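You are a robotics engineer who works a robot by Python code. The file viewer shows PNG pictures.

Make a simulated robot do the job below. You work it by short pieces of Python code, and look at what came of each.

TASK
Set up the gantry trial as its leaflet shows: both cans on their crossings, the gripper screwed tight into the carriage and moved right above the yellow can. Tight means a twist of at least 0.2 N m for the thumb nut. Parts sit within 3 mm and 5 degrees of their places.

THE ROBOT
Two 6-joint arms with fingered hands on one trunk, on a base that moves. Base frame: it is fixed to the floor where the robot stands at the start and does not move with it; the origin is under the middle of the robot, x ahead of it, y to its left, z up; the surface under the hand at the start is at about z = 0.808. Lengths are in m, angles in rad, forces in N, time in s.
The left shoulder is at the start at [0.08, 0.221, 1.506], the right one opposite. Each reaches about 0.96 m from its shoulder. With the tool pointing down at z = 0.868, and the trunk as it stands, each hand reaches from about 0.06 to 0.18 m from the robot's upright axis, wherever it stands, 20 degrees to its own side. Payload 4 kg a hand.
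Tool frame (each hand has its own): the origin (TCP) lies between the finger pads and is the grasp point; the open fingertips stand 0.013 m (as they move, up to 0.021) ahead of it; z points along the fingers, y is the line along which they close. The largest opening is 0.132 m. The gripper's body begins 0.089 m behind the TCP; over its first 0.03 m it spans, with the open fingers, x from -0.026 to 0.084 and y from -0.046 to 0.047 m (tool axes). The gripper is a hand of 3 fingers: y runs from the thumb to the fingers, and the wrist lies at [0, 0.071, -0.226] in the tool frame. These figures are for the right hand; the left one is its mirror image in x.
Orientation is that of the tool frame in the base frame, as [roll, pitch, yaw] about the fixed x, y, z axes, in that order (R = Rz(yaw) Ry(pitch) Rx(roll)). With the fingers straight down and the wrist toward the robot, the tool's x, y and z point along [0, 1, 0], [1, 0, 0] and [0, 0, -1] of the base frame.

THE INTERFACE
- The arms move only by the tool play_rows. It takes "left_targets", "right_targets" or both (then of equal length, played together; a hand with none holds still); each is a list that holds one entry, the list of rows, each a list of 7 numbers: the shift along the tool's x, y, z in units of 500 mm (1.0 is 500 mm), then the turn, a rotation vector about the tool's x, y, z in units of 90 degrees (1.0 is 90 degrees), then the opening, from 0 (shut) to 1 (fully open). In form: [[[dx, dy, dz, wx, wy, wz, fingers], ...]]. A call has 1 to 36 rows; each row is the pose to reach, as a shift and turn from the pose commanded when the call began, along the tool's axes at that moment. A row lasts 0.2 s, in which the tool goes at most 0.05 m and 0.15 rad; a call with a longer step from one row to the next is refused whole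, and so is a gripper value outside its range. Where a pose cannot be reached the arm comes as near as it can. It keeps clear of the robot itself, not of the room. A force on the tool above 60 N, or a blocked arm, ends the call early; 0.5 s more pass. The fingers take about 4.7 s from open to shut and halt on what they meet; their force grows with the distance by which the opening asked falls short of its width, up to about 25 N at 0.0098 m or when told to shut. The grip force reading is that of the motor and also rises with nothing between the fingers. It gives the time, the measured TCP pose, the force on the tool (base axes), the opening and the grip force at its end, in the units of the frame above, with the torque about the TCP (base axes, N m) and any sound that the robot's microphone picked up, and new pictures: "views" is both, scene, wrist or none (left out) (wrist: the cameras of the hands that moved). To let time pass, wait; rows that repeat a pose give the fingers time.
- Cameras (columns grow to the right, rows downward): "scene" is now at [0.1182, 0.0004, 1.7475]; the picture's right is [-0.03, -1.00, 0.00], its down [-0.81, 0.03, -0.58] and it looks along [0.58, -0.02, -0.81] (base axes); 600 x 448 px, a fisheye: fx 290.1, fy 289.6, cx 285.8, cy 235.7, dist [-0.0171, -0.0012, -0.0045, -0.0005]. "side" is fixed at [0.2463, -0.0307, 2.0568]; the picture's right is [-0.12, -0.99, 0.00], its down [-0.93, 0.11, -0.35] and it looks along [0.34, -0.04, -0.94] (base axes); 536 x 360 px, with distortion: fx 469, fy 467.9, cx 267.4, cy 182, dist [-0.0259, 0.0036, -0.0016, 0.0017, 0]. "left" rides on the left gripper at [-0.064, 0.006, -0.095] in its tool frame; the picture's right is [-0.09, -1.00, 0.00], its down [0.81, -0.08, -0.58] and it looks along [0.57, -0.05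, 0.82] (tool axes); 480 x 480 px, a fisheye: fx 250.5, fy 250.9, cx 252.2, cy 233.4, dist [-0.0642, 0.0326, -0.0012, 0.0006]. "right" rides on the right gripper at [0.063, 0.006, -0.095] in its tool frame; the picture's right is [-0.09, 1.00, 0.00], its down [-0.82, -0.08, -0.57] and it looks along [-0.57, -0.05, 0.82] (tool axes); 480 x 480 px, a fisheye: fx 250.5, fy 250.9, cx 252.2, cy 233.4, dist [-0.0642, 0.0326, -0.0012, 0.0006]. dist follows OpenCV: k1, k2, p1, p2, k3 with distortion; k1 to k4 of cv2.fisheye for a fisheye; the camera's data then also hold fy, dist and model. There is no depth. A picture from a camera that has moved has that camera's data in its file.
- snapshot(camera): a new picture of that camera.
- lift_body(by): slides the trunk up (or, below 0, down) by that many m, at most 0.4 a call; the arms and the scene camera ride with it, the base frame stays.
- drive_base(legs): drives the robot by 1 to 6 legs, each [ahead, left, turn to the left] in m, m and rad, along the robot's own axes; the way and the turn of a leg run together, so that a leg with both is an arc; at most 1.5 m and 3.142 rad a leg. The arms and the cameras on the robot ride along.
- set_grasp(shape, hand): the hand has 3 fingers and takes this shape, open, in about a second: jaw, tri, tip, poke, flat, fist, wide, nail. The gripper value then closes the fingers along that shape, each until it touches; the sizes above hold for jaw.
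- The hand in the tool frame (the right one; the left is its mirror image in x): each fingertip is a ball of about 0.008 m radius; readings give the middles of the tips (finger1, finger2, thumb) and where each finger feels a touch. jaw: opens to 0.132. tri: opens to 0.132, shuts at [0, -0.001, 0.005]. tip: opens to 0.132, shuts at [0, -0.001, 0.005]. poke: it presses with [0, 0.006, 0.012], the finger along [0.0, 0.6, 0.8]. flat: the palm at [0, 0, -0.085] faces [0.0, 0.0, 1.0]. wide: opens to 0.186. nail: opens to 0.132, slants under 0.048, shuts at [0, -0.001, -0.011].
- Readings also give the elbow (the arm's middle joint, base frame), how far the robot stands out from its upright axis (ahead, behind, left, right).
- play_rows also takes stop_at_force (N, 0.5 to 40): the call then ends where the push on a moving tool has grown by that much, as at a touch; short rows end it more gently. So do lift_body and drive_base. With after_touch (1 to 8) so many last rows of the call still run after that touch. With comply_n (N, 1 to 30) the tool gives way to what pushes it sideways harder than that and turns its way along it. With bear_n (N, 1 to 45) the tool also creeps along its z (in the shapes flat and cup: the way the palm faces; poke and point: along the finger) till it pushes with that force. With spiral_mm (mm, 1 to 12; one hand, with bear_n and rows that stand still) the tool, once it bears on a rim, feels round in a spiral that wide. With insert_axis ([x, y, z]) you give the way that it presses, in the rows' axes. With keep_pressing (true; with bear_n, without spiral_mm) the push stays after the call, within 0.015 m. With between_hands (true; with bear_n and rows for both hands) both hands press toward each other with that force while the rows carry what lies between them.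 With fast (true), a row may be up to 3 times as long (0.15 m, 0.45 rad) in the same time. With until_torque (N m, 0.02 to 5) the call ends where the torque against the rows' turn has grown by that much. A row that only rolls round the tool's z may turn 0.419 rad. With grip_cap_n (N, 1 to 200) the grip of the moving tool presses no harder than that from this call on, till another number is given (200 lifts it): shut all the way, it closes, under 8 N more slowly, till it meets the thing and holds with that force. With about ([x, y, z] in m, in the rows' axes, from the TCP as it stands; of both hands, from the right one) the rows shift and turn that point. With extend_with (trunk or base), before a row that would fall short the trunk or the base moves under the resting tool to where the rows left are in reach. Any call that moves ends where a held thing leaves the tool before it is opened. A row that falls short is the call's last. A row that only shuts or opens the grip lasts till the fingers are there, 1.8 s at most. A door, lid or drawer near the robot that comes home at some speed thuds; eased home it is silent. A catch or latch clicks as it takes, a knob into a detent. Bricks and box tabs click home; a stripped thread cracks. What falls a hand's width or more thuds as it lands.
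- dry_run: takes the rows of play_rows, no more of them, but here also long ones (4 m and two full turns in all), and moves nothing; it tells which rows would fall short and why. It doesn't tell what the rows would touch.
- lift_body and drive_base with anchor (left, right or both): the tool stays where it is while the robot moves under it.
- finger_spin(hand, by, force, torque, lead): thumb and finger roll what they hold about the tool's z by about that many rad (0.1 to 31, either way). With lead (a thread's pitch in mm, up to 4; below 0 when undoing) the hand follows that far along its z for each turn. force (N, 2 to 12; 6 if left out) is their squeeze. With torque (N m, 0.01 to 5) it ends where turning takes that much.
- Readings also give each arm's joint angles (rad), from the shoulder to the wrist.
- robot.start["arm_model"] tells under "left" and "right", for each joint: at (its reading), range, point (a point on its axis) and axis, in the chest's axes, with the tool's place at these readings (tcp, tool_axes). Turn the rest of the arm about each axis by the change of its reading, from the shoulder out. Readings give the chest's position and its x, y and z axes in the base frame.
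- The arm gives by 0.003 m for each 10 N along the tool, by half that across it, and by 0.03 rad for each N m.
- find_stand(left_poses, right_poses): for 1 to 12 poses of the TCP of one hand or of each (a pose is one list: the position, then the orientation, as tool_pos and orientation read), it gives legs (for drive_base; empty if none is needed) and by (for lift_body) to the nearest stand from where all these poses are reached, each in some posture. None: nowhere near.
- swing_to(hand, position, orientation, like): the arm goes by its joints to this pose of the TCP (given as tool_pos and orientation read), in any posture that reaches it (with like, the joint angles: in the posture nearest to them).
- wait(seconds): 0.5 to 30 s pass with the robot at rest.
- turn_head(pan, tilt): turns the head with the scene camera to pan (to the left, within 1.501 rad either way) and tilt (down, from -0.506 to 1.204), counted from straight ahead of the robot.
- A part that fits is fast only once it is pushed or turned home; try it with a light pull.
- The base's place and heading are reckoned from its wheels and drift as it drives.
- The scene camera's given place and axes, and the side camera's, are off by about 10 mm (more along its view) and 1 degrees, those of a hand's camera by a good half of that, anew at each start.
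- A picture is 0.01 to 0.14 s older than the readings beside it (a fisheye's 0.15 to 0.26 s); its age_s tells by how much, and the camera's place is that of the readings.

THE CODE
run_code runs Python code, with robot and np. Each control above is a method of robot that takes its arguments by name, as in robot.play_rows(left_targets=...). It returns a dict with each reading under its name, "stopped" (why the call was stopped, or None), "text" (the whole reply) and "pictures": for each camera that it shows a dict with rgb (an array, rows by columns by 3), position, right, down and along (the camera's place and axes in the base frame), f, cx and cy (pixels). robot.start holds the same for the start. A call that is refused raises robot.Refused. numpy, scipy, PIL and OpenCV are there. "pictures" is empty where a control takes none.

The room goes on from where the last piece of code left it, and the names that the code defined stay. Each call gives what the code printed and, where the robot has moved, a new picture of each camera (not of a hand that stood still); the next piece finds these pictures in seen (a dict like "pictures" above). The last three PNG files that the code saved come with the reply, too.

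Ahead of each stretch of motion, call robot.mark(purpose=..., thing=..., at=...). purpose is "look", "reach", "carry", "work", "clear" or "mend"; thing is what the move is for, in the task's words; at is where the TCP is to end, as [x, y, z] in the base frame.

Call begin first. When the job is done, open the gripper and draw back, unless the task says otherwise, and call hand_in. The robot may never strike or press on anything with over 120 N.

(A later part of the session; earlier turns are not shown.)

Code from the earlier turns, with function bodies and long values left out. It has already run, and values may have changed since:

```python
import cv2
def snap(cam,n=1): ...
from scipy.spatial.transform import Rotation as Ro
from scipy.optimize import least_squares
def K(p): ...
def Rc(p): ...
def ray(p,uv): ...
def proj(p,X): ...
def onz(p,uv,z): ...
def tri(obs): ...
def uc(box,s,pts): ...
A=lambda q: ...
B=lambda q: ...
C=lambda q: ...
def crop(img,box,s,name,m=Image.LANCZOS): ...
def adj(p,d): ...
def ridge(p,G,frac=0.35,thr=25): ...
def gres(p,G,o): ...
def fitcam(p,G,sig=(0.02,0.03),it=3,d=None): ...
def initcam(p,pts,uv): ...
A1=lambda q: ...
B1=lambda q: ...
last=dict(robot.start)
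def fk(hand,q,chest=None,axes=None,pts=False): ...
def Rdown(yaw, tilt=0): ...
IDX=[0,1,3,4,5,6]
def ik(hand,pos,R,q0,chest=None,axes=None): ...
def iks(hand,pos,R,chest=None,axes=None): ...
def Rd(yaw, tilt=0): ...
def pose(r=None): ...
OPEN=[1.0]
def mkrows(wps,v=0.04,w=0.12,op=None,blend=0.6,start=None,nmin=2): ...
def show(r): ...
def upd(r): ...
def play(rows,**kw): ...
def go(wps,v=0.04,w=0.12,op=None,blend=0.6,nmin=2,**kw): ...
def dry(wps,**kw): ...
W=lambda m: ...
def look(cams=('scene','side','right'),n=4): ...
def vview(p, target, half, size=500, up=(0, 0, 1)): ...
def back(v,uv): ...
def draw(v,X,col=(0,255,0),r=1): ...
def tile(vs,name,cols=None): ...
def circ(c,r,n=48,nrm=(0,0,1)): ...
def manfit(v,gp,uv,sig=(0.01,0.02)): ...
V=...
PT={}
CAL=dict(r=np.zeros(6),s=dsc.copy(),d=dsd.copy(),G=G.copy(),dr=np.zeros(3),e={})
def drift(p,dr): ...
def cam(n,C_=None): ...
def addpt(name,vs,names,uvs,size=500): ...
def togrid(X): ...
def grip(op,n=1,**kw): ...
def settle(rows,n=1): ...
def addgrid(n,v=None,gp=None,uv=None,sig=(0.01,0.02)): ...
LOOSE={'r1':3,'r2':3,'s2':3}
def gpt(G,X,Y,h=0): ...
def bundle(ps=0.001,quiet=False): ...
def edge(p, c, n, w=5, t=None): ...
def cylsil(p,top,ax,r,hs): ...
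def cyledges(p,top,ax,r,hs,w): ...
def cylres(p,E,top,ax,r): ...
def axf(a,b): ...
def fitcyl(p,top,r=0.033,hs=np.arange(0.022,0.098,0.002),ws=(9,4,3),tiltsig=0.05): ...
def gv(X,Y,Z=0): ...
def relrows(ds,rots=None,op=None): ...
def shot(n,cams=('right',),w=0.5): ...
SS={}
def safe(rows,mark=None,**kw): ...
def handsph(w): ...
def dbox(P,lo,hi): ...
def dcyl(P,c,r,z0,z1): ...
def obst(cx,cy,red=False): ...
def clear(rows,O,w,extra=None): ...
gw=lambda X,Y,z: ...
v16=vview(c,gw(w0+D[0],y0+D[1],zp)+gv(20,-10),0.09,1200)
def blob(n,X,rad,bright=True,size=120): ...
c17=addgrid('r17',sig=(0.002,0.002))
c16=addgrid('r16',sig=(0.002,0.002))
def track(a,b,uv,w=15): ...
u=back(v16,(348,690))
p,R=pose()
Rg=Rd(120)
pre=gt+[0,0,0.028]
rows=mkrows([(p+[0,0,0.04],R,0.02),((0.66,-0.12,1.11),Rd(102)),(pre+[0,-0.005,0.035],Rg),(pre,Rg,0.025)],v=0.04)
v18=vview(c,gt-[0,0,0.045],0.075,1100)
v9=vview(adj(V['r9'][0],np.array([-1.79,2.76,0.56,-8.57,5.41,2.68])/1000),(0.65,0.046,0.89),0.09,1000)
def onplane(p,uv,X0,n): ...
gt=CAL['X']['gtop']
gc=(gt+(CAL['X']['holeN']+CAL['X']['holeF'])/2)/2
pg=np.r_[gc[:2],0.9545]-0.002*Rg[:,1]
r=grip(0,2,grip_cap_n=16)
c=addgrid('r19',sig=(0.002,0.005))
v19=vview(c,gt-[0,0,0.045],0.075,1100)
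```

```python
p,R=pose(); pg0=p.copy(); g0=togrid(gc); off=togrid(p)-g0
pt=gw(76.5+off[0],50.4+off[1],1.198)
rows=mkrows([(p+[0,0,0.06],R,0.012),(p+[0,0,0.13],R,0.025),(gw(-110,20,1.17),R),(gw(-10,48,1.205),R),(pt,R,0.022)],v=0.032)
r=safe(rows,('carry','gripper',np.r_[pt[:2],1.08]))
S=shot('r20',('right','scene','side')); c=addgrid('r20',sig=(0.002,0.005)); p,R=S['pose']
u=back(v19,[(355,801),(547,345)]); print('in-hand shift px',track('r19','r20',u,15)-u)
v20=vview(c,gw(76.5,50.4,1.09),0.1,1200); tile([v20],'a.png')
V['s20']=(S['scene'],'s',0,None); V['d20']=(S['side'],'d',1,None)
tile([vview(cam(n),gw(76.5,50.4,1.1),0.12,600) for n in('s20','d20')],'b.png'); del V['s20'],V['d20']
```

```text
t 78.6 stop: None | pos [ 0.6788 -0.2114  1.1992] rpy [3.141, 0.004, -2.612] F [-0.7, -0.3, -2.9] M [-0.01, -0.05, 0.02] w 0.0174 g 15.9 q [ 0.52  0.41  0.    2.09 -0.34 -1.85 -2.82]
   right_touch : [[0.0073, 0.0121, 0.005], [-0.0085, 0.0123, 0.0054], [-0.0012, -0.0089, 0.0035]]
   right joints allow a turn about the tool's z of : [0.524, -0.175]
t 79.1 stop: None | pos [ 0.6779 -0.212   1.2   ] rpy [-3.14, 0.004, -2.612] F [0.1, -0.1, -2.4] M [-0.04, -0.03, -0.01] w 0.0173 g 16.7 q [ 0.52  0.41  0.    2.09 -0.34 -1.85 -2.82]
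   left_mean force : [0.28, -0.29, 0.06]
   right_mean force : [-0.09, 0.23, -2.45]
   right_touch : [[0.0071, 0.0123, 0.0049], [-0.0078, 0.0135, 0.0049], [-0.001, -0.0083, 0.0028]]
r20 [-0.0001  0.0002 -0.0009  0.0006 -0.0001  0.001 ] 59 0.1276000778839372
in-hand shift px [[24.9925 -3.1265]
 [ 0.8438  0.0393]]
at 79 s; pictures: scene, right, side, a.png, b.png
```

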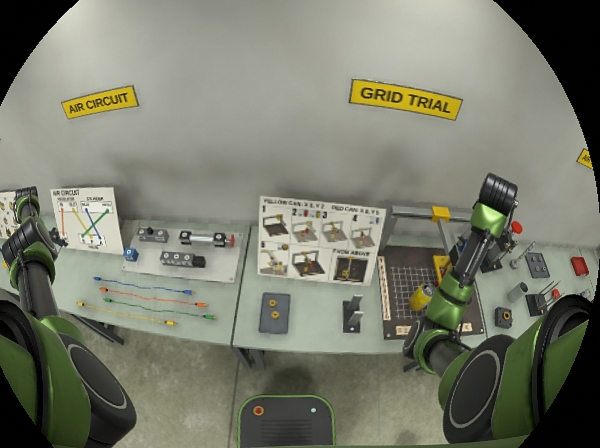

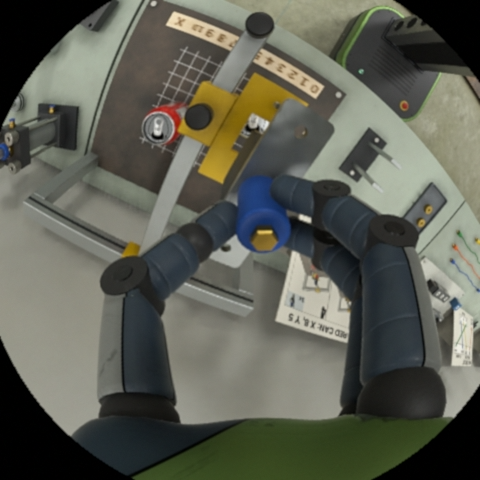

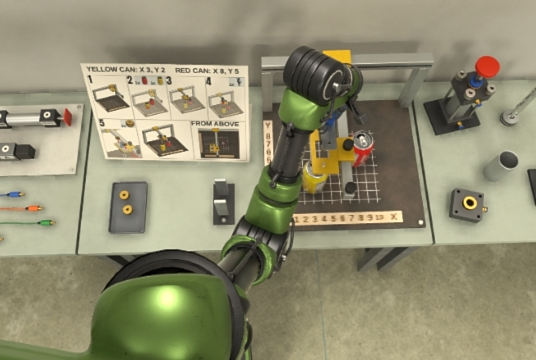

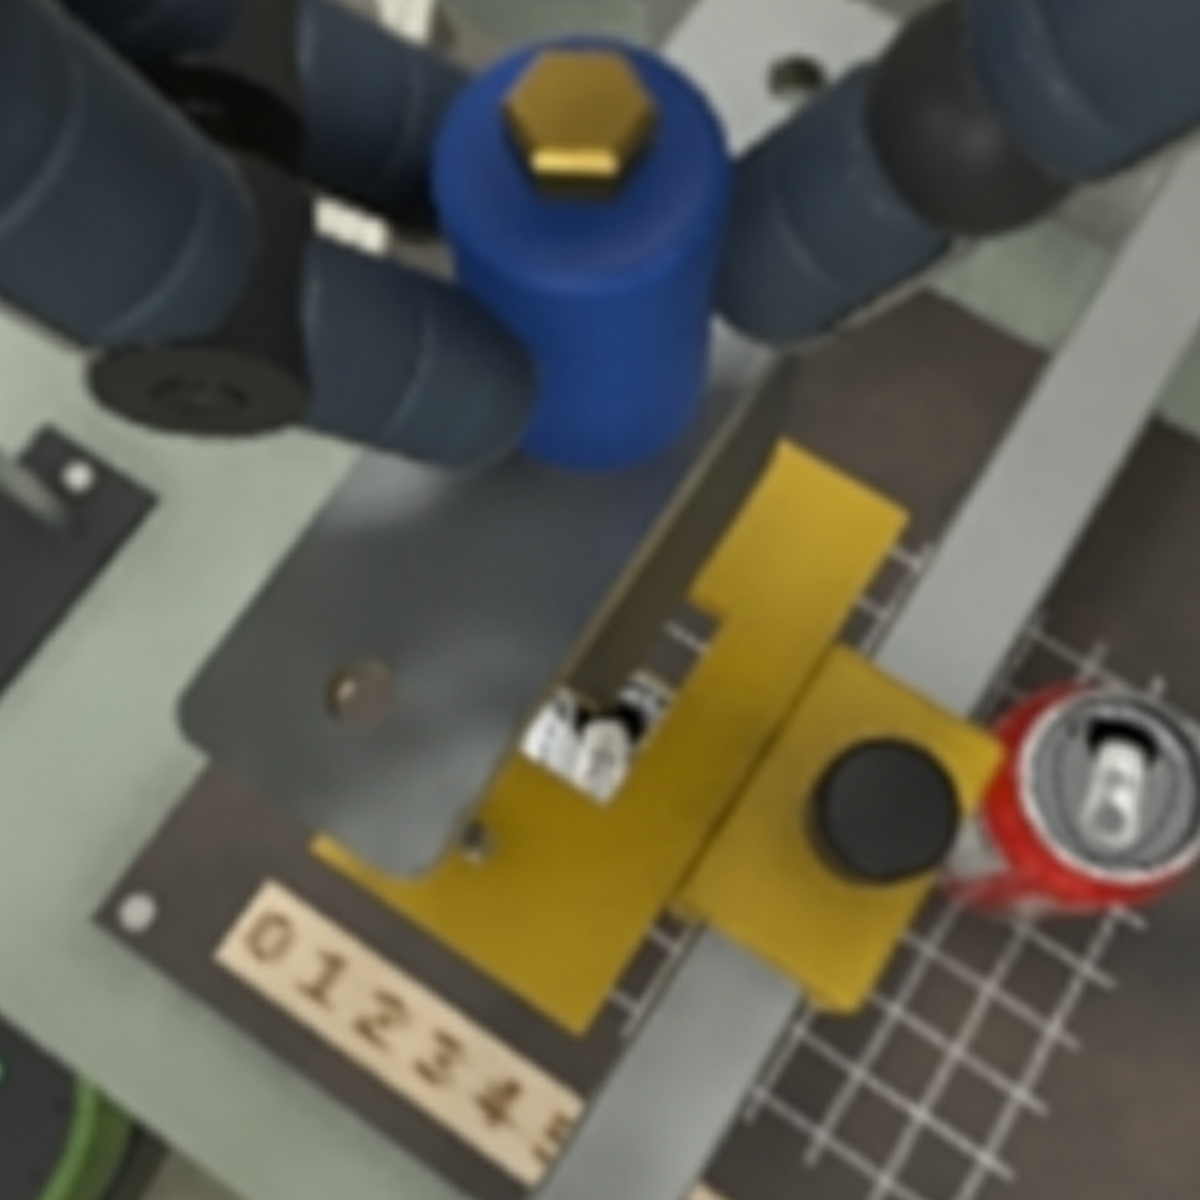

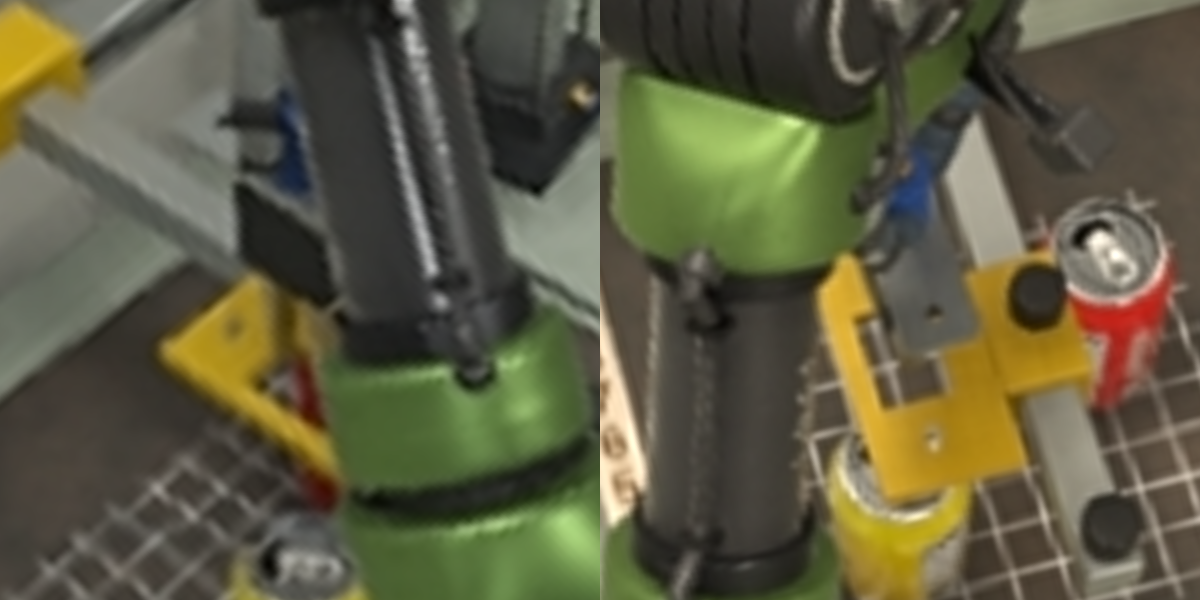

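```python
for a in('bL','bR','sbolt'): 
    u,vv=blob('r20',CAL['X'][a],0.0055); PT[a]['r20']=u
V['d18']=(SS['r18']['side'],'d',1,None); LOOSE['d18']=0.05;LOOSE['d1']=0.05
for nm,a,b in(('cNR',(483,971),(583,1038)),('cFR',(903,355),(909,515)),('cNL',(137,707),(309,849)),('wNR',(531,656),(606,803))):
    PT[nm]={'r17':back(v16,a)[0],'r20':back(v20,b)[0]}
V.pop('r16'); 
for a in PT: PT[a].pop('r16',None)
for a in('bL','bR','sbolt'): PT[a]['r17']=blob('r17',CAL['X'][a],0.0055)[0]
bundle(quiet=True)
for a in('cNR','cFR','cNL','wNR'): print(a,togrid(CAL['X'][a]),{n:np.round(proj(cam(n),CAL['X'][a])[0]-uv,1) for n,uv in PT[a].items()})
c19=cam('r19')
def inhand(n,half=0.06,size=700):
    q=dict(c19); q['rgb']=V[n][0]['rgb']; return vview(q,gt-[0,0,0.045],half,size)
va,vb=inhand('r19'),inhand('r20'); tile([va,vb],'a.png')
vs=[vview(cam(n),gw(76.5,50.4,1.05),0.07,700,up=gv(0,1000)) for n in('r20','d18')]
def drawcar(v,cx,cy,h=240.3):
    g=lambda X,Y,Z:CAL['G'][:3]+gv(cx+X,cy+Y,h+Z)
    for Y in(-42,42): draw(v,circ(g(0,Y,14),0.003,16),(255,0,0),0)
    draw(v,[g(X,Y,0) for X in(-15.6,15.6) for Y in(-22.7,22.7)]+[g(X,Y,0) for X in(-26,35.8) for Y in(-61,61)],r=1)
for v in vs: drawcar(v,76.5,50.4)
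tile(vs,'b.png')
```

```text
r [-2.13  2.2   0.06 -8.13  5.62  2.68]
G [ 634.54 -129.    808.35  -87.47   25.39]
dr [ 0.03 -3.64 -1.48]
sig r [0.0008 0.0011 0.0011 0.001  0.0012 0.0012] G [0.7221 0.8555 1.3252 1.4639 0.0182]
r0 [ 0.1 -0.1  0.3 -1.2 -1.2 -0.5]; r1 [ 0.2  0.5 -0.6 -0.   1.8  0.3]; r2 [0.8 2.5 0.6 2.8 0.2 1.4]; s1 [ 0.   0.1  0.1 -0.1 -0.1 -0.2]; s2 [-0.5 -0.5 -1.1  2.  -0.7 -0.7]; d1 [-0.  0.  0. -0. -0. -0.]; r4 [0.1 0.2 0.  0.6 0.5 0.3]; r8 [-0.5 -0.4 -0.  -0.1  0.6 -0.4]; r9 [ 0.2 -0.4 -0.  -0.9  0.4 -0.1]; r13 [ 0.5 -0.   0.2 -2.8  0.1  0.1]; r14 [-0.2  0.5 -0.6 -0.9 -0.4  1.2]; r17 [-0.6 -0.3  0.1  0.7  0.1 -0. ]; r18 [ 0.5  0.2 -0.2  1.2 -0.  -0.2]; r19 [-0.5 -0.   0.4  1.3  0.6 -0.5]; r20 [ 0.3  0.1 -0.2  1.  -0.6  0.1]; d18 [-0.  0. -0. -0. -0.  0.]; 
cNR [112.6525 -10.0241 242.1418] {'r17': array([-0.,  0.]), 'r20': array([ 0., -0.])}
cFR [112.051  109.926  241.7712] {'r17': array([-0.,  0.]), 'r20': array([0.1, 0. ])}
cNL [ 50.9428 -10.0174 240.9385] {'r17': array([ 0.1, -0.2]), 'r20': array([-0.2,  0.3])}
wNR [ 92.6982  27.2311 242.1516] {'r17': array([-0.1,  0.1]), 'r20': array([ 0.3, -0.1])}
at 79 s; pictures: a.png, b.png
```

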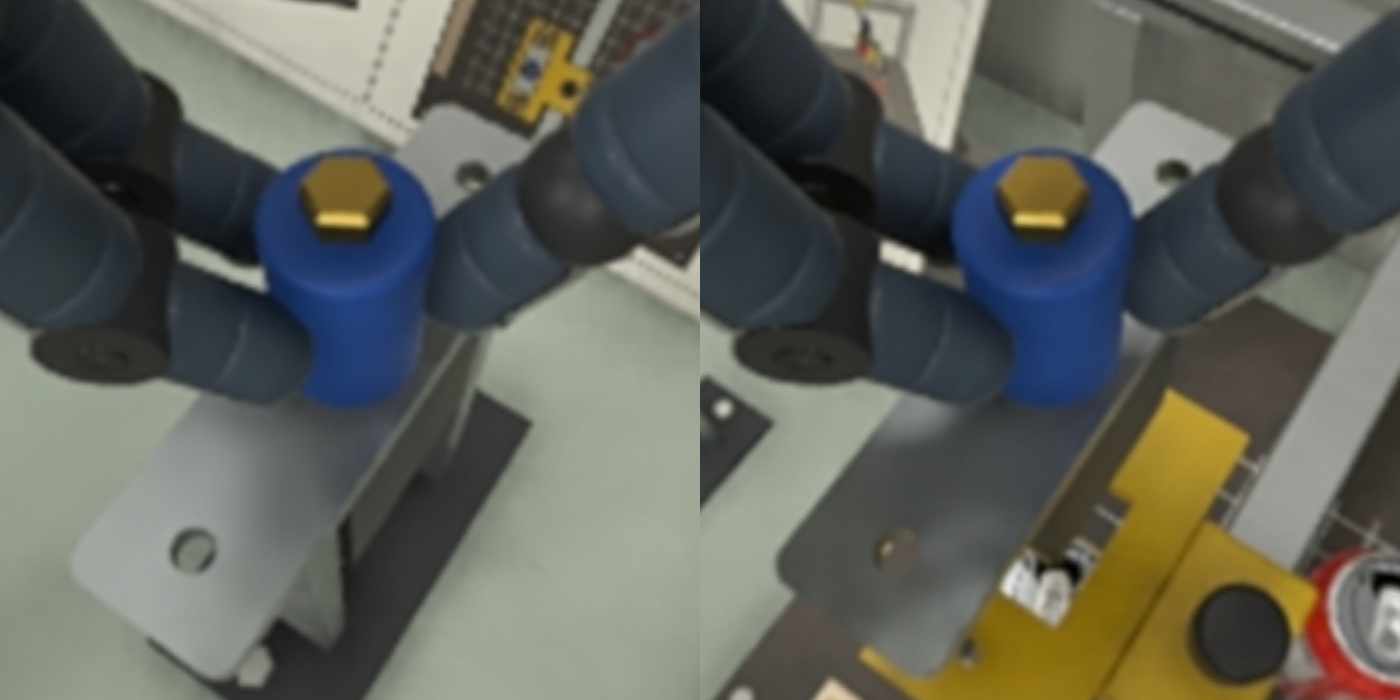

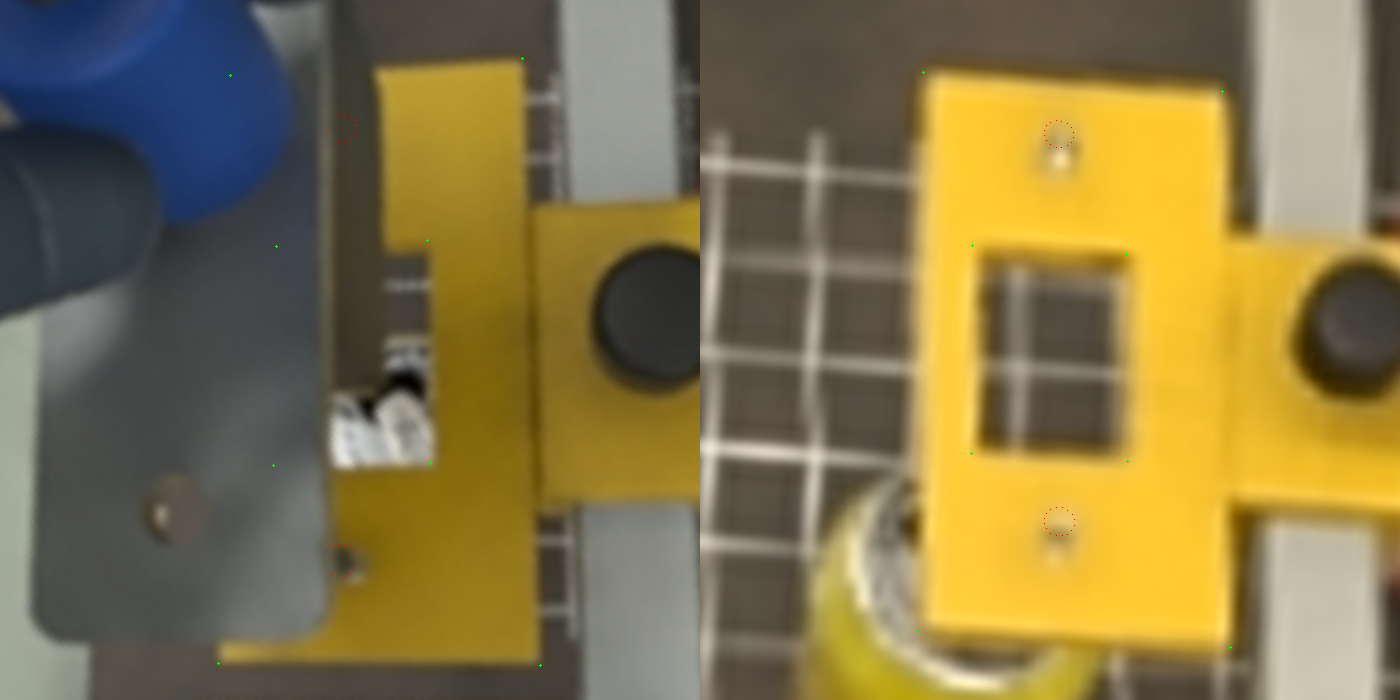

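```python
GM=np.array([[0,-42,0],[0,42,0],[0,0,42.4]])/1000
def Rgrid(): return np.array([gv(1000,0),gv(0,1000),[0,0,1]]).T
gpc=Rc(c19).T@(np.r_[gc[:2],CAL['X']['holeN'][2]+0.0215]-c19['position'])
def gpose(n,v,uv):
    c=cam(n); u=back(v,uv); g0=c['position']+Rc(c)@gpc
    def T(x): Rr=Rgrid()@Ro.from_rotvec(x[3:]).as_matrix(); return g0+x[:3]-Rr@[0,0,0.0215],Rr
    def f(x): t,Rr=T(x); return np.r_[((proj(c,t+GM@Rr.T)-u)/0.3).ravel(),x[:3]/0.0003,x[3:]/0.03]
    s=least_squares(f,np.zeros(6),x_scale=0.001); t,Rr=T(s.x)
    print(n,'flange',togrid(t),'rot',s.x[3:],'res',np.round(s.fun[:6]*.3,2)); print('  holes',togrid(t+Rr@[0,-.042,-.005]),togrid(t+Rr@[0,.042,-.005]),'body bottom',togrid(t+Rr@[0,0,-.056]))
    return t,s.x[3:]
gpose('r19',va,[(193,551),(474,176),(346,186)])
t20,w20=gpose('r20',vb,[(196.5,551),(473,175),(343,186)])
def zooms(vs,pts,name,h=45,s=4):
    ims=[]
    for v,uv in zip(vs,pts):
        for u in uv:
            x,y=int(u[0]),int(u[1]); im=cv2.resize(v['rgb'][y-h:y+h,x-h:x+h],None,fx=s,fy=s,interpolation=cv2.INTER_CUBIC)
            cv2.drawMarker(im,(int((u[0]-x+h+.5)*s),int((u[1]-y+h+.5)*s)),(255,0,0),cv2.MARKER_CROSS,12,1); ims.append(im)
    tile(ims,name,len(pts[0]))
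zooms([va,vb],[[(193,551),(474,176),(346,186)],[(196.5,551),(473,175),(343,186)]],'a.png',55)
```

```text
r19 flange [-174.9843   -0.2566  118.0452] rot [ 0.0038 -0.0066  0.0021] res [-0.05  0.01 -0.06  0.01 -0.11  0.04]
  holes [-174.8636  -42.2371  112.8859] [-175.039    41.7621  113.2047] body bottom [-174.6154   -0.0432   62.0468]
r20 flange [ 75.3256  50.9015 364.3305] rot [ 0.0099 -0.0159  0.0085] res [ 0.07 -0.2  -0.15  0.15 -0.18  0.09]
  holes [ 75.7667   8.9548 358.919 ] [ 75.0433  92.9477 359.7438] body bottom [ 76.2155  51.459  308.3404]
at 79 s; pictures: a.png
```

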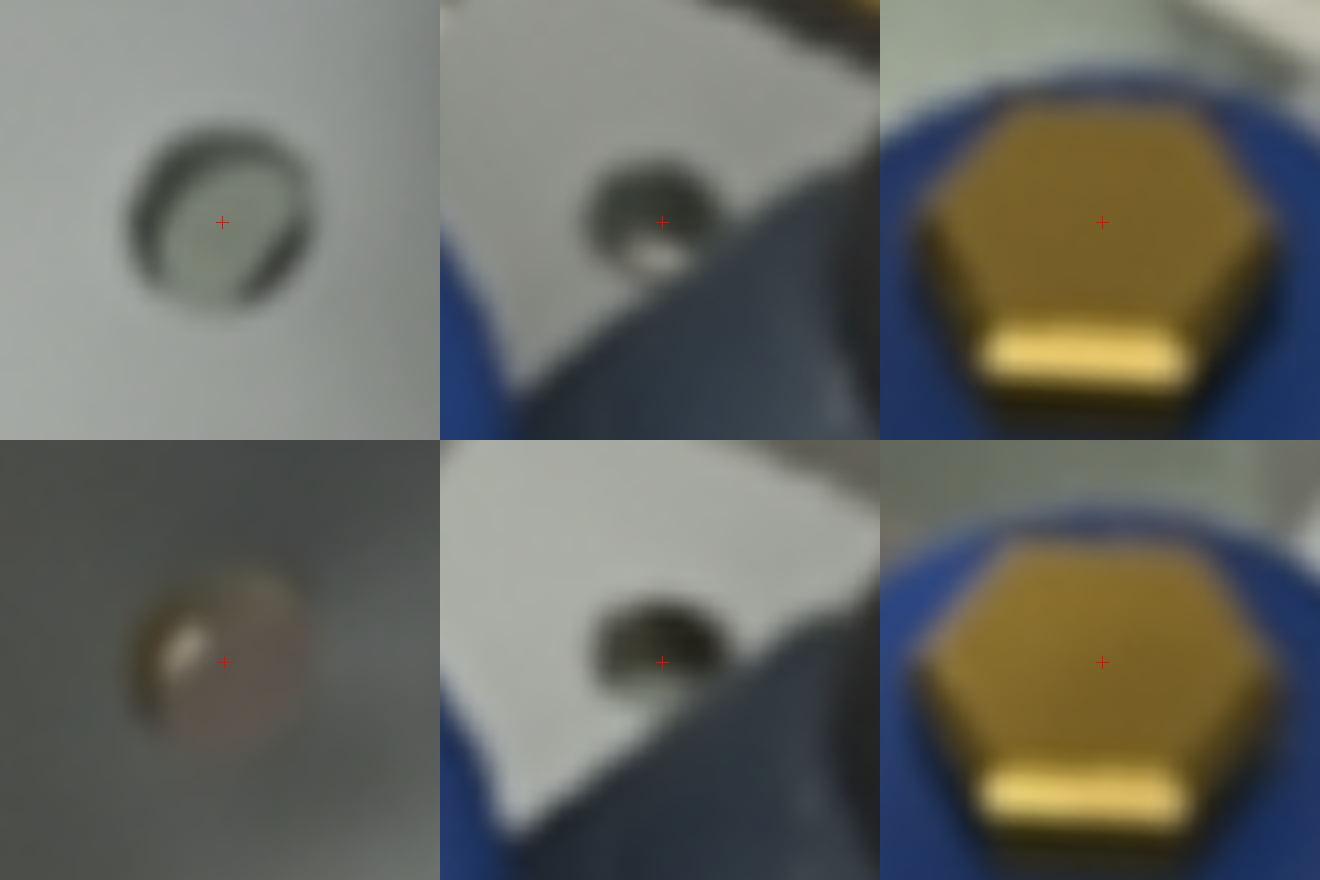

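```python
t19,w19=gpose('r19',va,[(193,551),(472,175),(345,186)])
t20,w20=gpose('r20',vb,[(196,550),(473,173),(342,186)])
w=-Rgrid()@(w20-0.5*w19); p,R=pose(); tg=togrid(t20)
d=gv(76.9-tg[0],50.0-tg[1])+np.cross(w,p-t20); print(w,d)
zs=np.r_[np.arange(4,61,5),np.arange(61,72,2),75,80,85,90,94,97,98]
rows=relrows([d*min(1,(i+1)/3)+gv(0,0,-z) for i,z in enumerate(zs)],[w*min(1,(i+1)/3) for i in range(len(zs))])
r=safe(rows,stop_at_force=3)
S=shot('r21'); c=addgrid('r21',sig=(0.002,0.005))
vc=inhand('r21',0.075,1100); tile([vc],'a.png')
```

```text
r19 flange [-175.1867   -0.2696  118.0401] rot [ 0.0048 -0.004   0.0068] res [-0.05 -0.02 -0.1   0.02 -0.14  0.04]
  holes [-174.8803  -42.244   112.8381] [-175.4533   41.7531  113.2422] body bottom [-174.9634    0.0013   62.0412]
r20 flange [ 75.1687  51.0141 364.4219] rot [ 0.0157 -0.0135  0.0076] res [ 0.03 -0.17 -0.15  0.1  -0.19  0.06]
  holes [ 75.5613   9.0995 358.7642] [ 74.9102  93.0867 360.0819] body bottom [ 75.9194  51.8984 308.434 ]
[ 0.0126  0.0123 -0.0042] [-0.0008 -0.002  -0.    ]
t 84.5 stop: None | pos [ 0.6787 -0.2142  1.1025] rpy [3.131, -0.002, -2.621] F [-0.3, -0.5, -1.9] M [-0.01, -0.04, -0.01] w 0.0171 g 15.9 q [ 0.52  0.25  0.    1.98 -0.33 -1.61 -2.73]
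   right_touch : [[0.0063, 0.0119, 0.0038], [-0.008, 0.013, 0.0052], [-0.0003, -0.0094, 0.0043]]
   right joints allow a turn about the tool's z of : [0.873, -0.175]
t 85.0 stop: None | pos [ 0.6787 -0.2142  1.1024] rpy [3.131, -0.002, -2.621] F [-0.1, 0.0, -2.5] M [0.03, -0.01, 0.02] w 0.0171 g 16.1 q [ 0.52  0.25  0.    1.98 -0.33 -1.61 -2.73]
   left_mean force : [0.11, 0.19, -0.07]
   right_mean force : [0.46, 0.2, -2.02]
   right_touch : [[0.0069, 0.0126, 0.0035], [-0.0079, 0.0124, 0.0046], [-0.0015, -0.0086, 0.004]]
r21 [ 0.0008 -0.001  -0.0001 -0.001   0.0005  0.0017] 47 0.12682076957220947
at 85 s; pictures: scene, right, side, a.png
```

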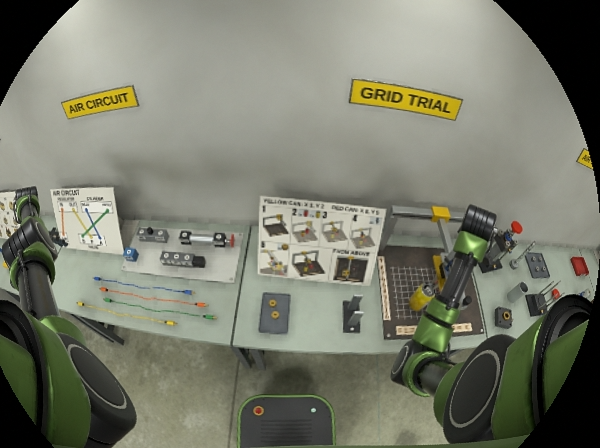

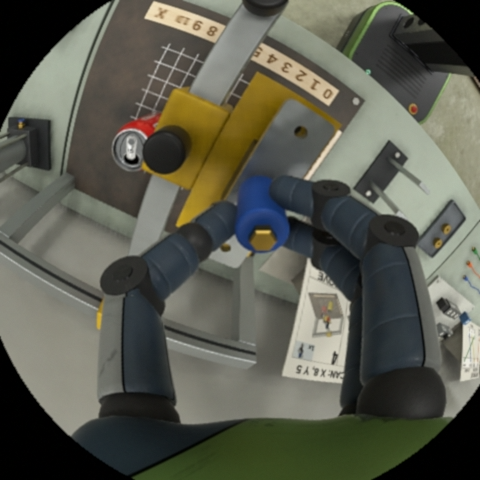

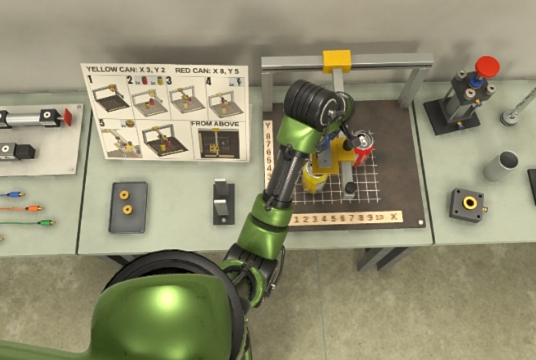

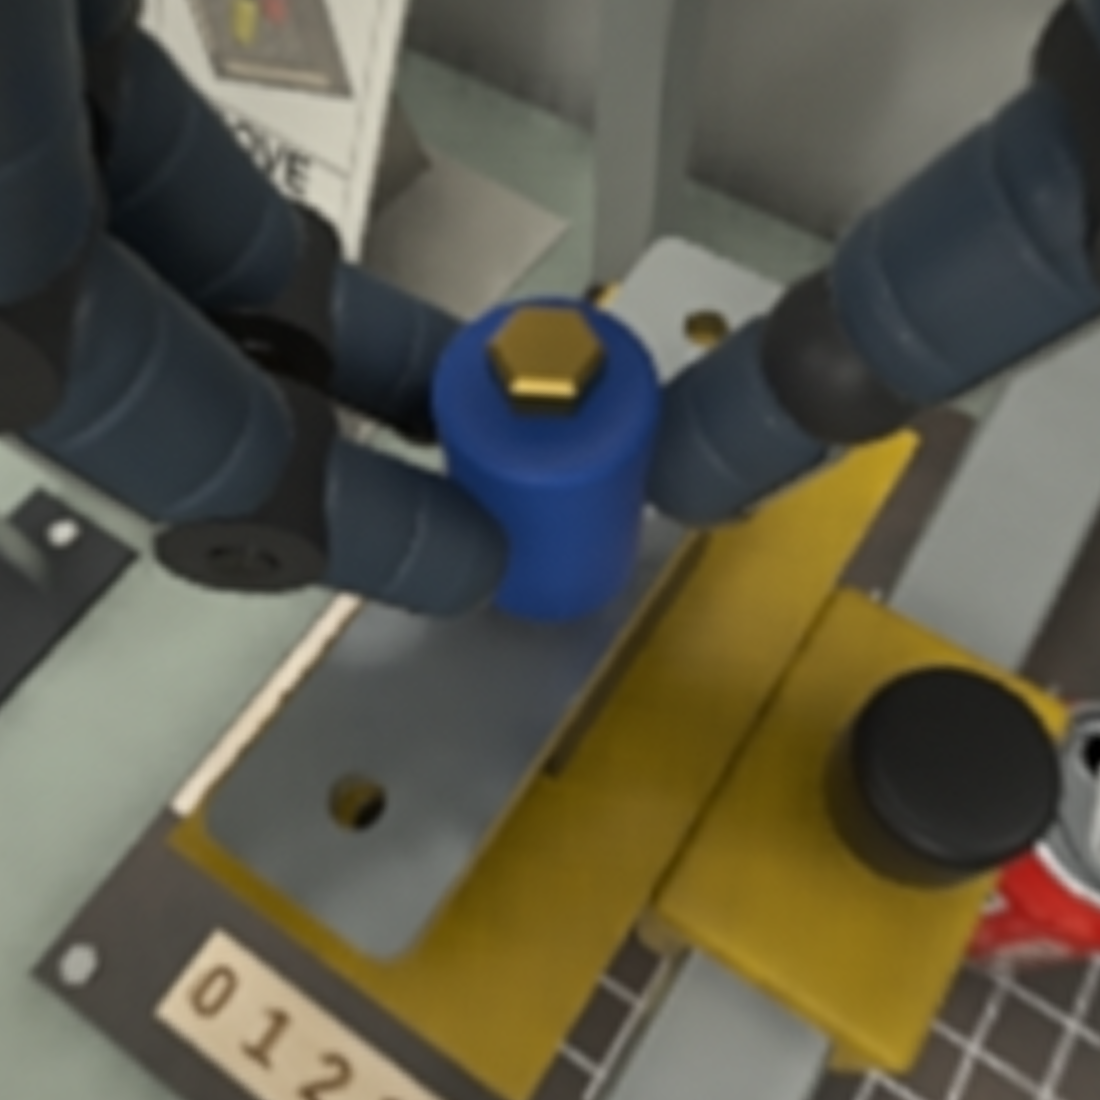

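```python
for a in('bL','sbolt'): PT[a]['r21']=blob('r21',CAL['X'][a],0.0055)[0]
PT['cFR']['r21']=back(vc,(921,434))[0]; PT['cNL']['r21']=back(vc,(168,840))[0]; PT['wNR']['r21']=back(vc,(558,779))[0]
PT['studN']={'r17':back(v16,(337,668))[0],'r20':back(v20,(473,837))[0]}
bundle(quiet=True)
for a in('cNR','cFR','cNL','wNR','studN'): print(a,togrid(CAL['X'][a]),{n:np.round(proj(cam(n),CAL['X'][a])[0]-uv,1) for n,uv in PT[a].items()})
t21,w21=gpose('r21',vc,[(357.5,801),(706,329),(546,345)])
v=vview(cam('r21'),CAL['X']['studN'],0.055,1100,up=gv(0,1000)); draw(v,circ(CAL['X']['studN'],0.003,24),(255,0,0),0); draw(v,[CAL['X'][a] for a in('cNR','cNL','wNR')]); tile([v],'a.png')
```

```text
r [-1.82  2.51  0.17 -8.    5.73  2.66]
G [ 634.83 -128.74  808.52  -87.27   25.39]
dr [ 0.   -3.32 -1.18]
sig r [0.0008 0.0011 0.001  0.001  0.0012 0.0012] G [0.7099 0.8259 1.3144 1.4408 0.0178]
r0 [ 0.  -0.1  0.2 -1.3 -1.3 -0.4]; r1 [-0.3  0.5 -0.7 -0.   1.5  0.4]; r2 [0.7 2.5 0.6 2.7 0.3 1.3]; s1 [ 0.   0.1  0.1 -0.  -0.1 -0.2]; s2 [-0.5 -0.5 -1.1  2.  -1.1 -0.8]; d1 [-0.  0.  0. -0. -0. -0.]; r4 [0.1 0.2 0.1 0.6 0.4 0.3]; r8 [-0.6 -0.4  0.  -0.2  0.7 -0.5]; r9 [ 0.2 -0.4 -0.  -1.   0.5 -0.2]; r13 [ 0.5 -0.1  0.2 -2.9  0.1  0. ]; r14 [-0.2  0.6 -0.6 -1.  -0.4  1.1]; r17 [-0.7 -0.   0.1  1.4  0.4  0.1]; r18 [ 0.3  0.3 -0.2  1.1 -0.1 -0.4]; r19 [-0.7  0.1  0.3  1.2  0.5 -0.7]; r20 [-0.2  0.3 -0.2  1.1 -0.4  0.3]; d18 [ 0. -0. -0.  0. -0.  0.]; r21 [ 1.3 -0.7  0.2 -0.3 -0.3  0.3]; 
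cNR [112.7427  -9.8342 242.0517] {'r17': array([ 0., -0.]), 'r20': array([-0.,  0.])}
cFR [112.1606 110.2034 241.8705] {'r17': array([0. , 0.1]), 'r20': array([-0. ,  0.1]), 'r21': array([ 0.1, -0.2])}
cNL [ 51.1405  -9.8601 241.212 ] {'r17': array([ 0.1, -0.3]), 'r20': array([-0.3,  0.2]), 'r21': array([-0. ,  0.1])}
wNR [ 92.9066  27.5043 242.3408] {'r17': array([-0.2,  0.3]), 'r20': array([ 0.2, -0. ]), 'r21': array([ 0.3, -0.1])}
studN [ 77.3968   8.0115 254.6997] {'r17': array([-0.,  0.]), 'r20': array([ 0., -0.])}
r21 flange [ 77.8346  49.312  266.9163] rot [-0.0001  0.0019 -0.0016] res [ 0.08 -0.2  -0.11  0.15 -0.1   0.08]
  holes [ 77.7579   7.3114 261.9213] [ 77.8925  91.3113 261.9113] body bottom [ 77.7291  49.3054 210.9164]
at 85 s; pictures: a.png
```

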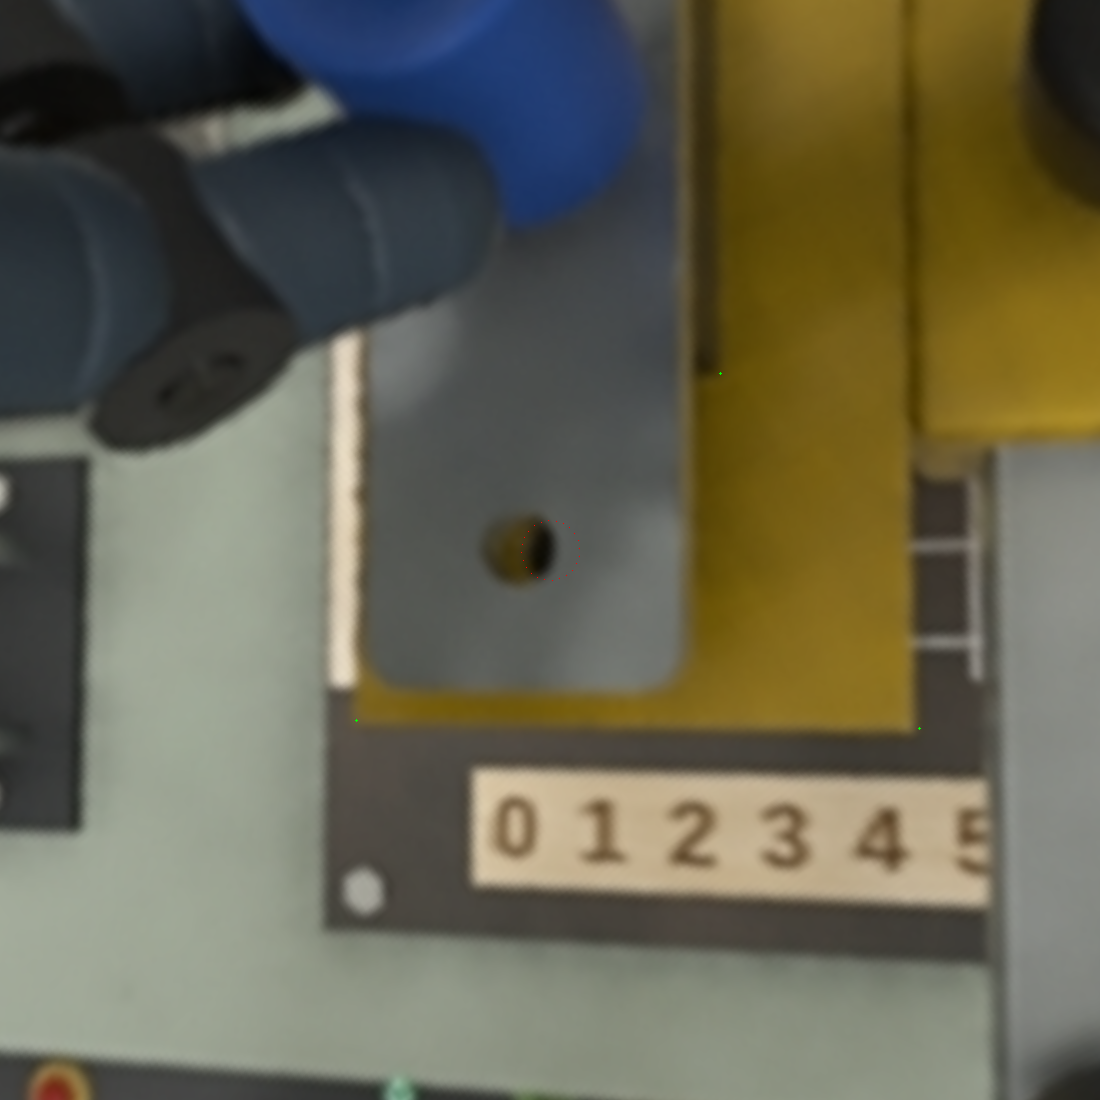

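```python
zs=[1.5,3.5,5.2,6.4,7.4,8.4,9.6,11.5,14,16.5,18.2,19.2,20,20.7,21.4,22.1,22.8]
r=play(relrows([gv(-0.5*min(1,(i+1)/2),0.75*min(1,(i+1)/2),-z) for i,z in enumerate(zs)]),stop_at_force=4)
S=shot('r22'); c=addgrid('r22',sig=(0.002,0.005))
vd=inhand('r22',0.075,1100); tile([vd],'a.png')
```

```text
t 89.0 stop: stopped in row 17 (right hand): the force on the tool changed by as much as was asked; the commanded pose now lies on the row's line, as far along as the tool got | pos [ 0.6785 -0.2127  1.0828] rpy [3.131, -0.002, -2.621] F [-0.8, 0.2, -1.2] M [-0.04, -0.01, 0.02] w 0.0173 g 16.2 q [ 0.52  0.22  0.    1.95 -0.33 -1.56 -2.71]
   right_touch : [[0.0066, 0.0121, 0.0048], [-0.0082, 0.0125, 0.0048], [-0.0008, -0.0089, 0.0039]]
   right joints allow a turn about the tool's z of : [0.873, -0.175]
   stopped in row 17 (right hand) : the force on the tool changed by as much as was asked; the commanded pose now lies on the row's line, as far along as the tool got
t 89.5 stop: None | pos [ 0.6785 -0.2127  1.0829] rpy [3.131, -0.002, -2.621] F [-0.9, -0.5, -0.5] M [-0.02, 0.0, 0.04] w 0.0173 g 15.5 q [ 0.52  0.22  0.    1.95 -0.33 -1.56 -2.71]
   left_mean force : [-0.06, 0.17, 0.0]
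   right_mean force : [-0.45, -0.84, -1.24]
   right_touch : [[0.0075, 0.0118, 0.0043], [-0.0084, 0.0133, 0.0042], [0.0, -0.0085, 0.0033]]
r22 [ 0.0003 -0.0005  0.     -0.0011 -0.      0.0012] 37 0.12976429353576027
at 90 s; pictures: scene, right, side, a.png
```

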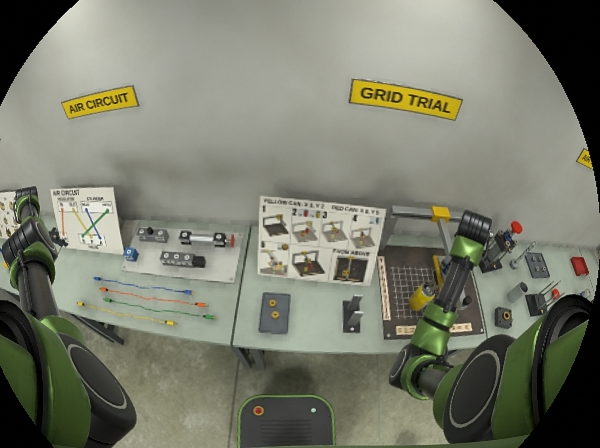

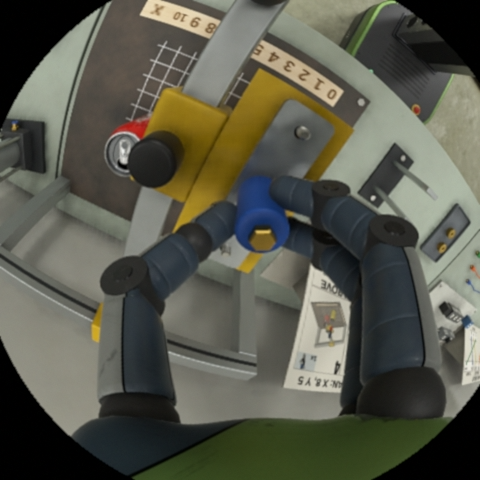

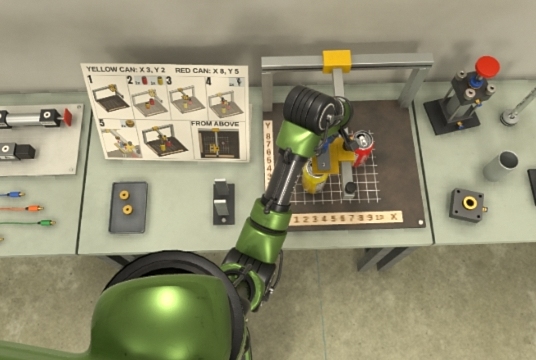

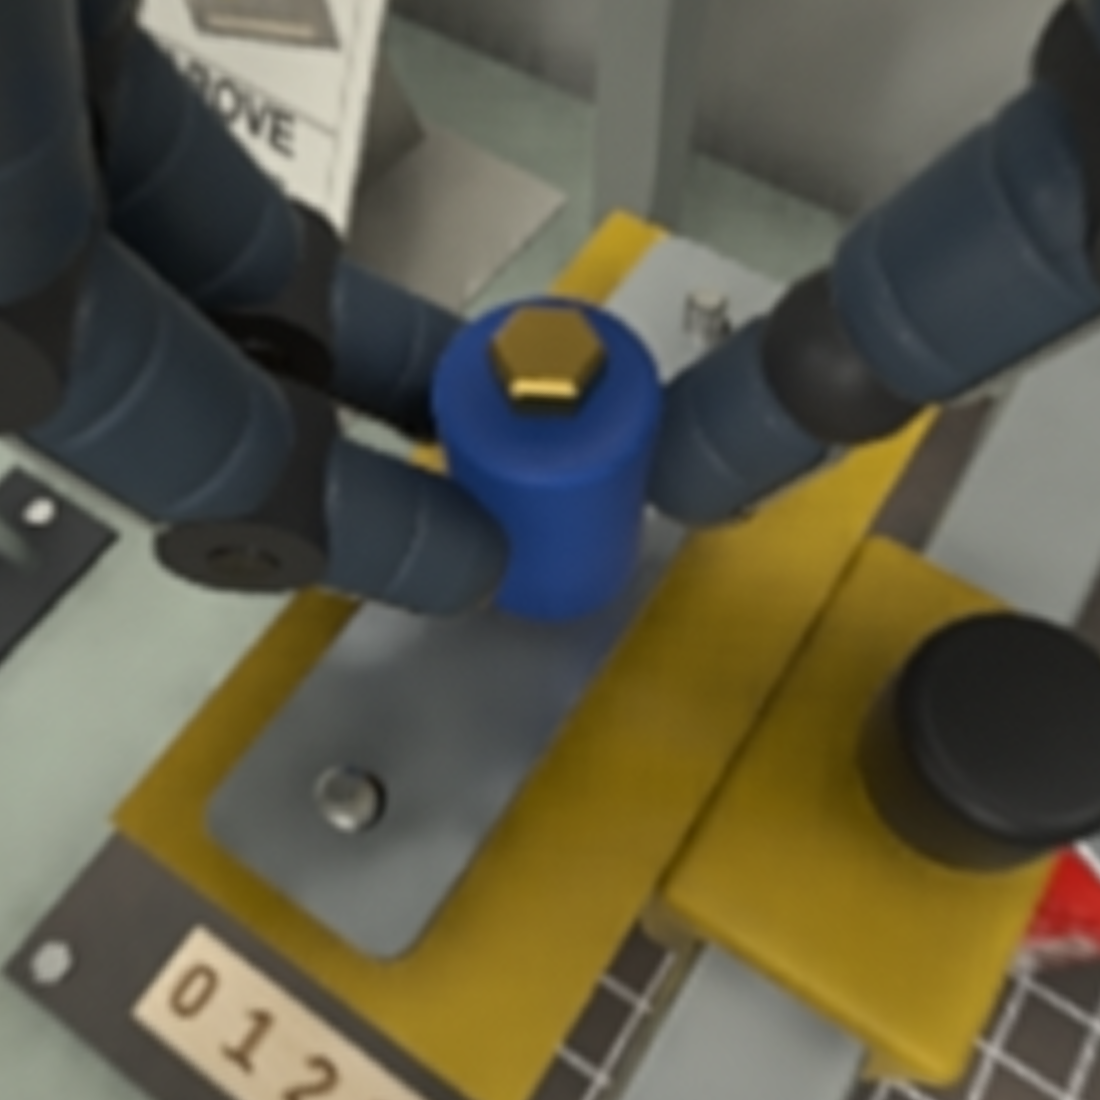

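```python
p,R=pose(); robot.mark(purpose='clear',thing='gripper',at=(p+[0,0,0.05]).tolist())
rows=[[0,0,0,0,0,0,W(0.05)]]+mkrows([(p+[0,0,0.05],R)],v=0.02,op=W(0.05))
r=play(rows)
r=upd(robot.set_grasp(shape='tip',hand='right')); OPEN[0]=1.0; print(r['right_fingertips'])
S=shot('r23',w=0); c=addgrid('r23',sig=(0.002,0.005))
v23=vview(cam('r23'),gw(77,50,1.055),0.08,1200,up=gv(0,1000)); tile([v23],'a.png')
v=vview(cam('r9'),(CAL['X']['nutN']+CAL['X']['nutF'])/2,0.06,700); V['r10']=(SS['r10']['right'],'r',0,None); v2=vview(cam('r10'),(CAL['X']['nutN']+CAL['X']['nutF'])/2,0.06,700); del V['r10']
for q in(v,v2):
  for a in('nutN','nutF'): draw(q,circ(CAL['X'][a],0.013),r=0); draw(q,circ(CAL['X'][a]-[0,0,0.012],0.013),r=0)
tile([v,v2],'b.png')
```

```text
t 92.2 stop: None | pos [ 0.6778 -0.2131  1.1319] rpy [3.131, -0.002, -2.621] F [1.2, -0.4, 0.3] M [-0.02, 0.03, 0.04] w 0.0508 g 0.2 q [ 0.52  0.3   0.    2.01 -0.33 -1.68 -2.76]
   right joints allow a turn about the tool's z of : [0.698, -0.175]
t 93.1 stop: None | pos [ 0.6778 -0.2132  1.1319] rpy [3.131, -0.002, -2.621] F [0.2, 0.2, -0.8] M [-0.01, 0.02, 0.0] w 0.1319 g 0.0 q [ 0.52  0.3   0.    2.01 -0.33 -1.69 -2.76]
[[0.0118, 0.0727, 0.0059], [-0.0121, 0.0732, 0.0058], [0.0001, -0.0743, 0.0048]]
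r23 [-0.0002 -0.0006 -0.0017  0.0007  0.0003 -0.0005] 49 0.12172055948815032
at 93 s; pictures: scene, right, side, a.png, b.png
```

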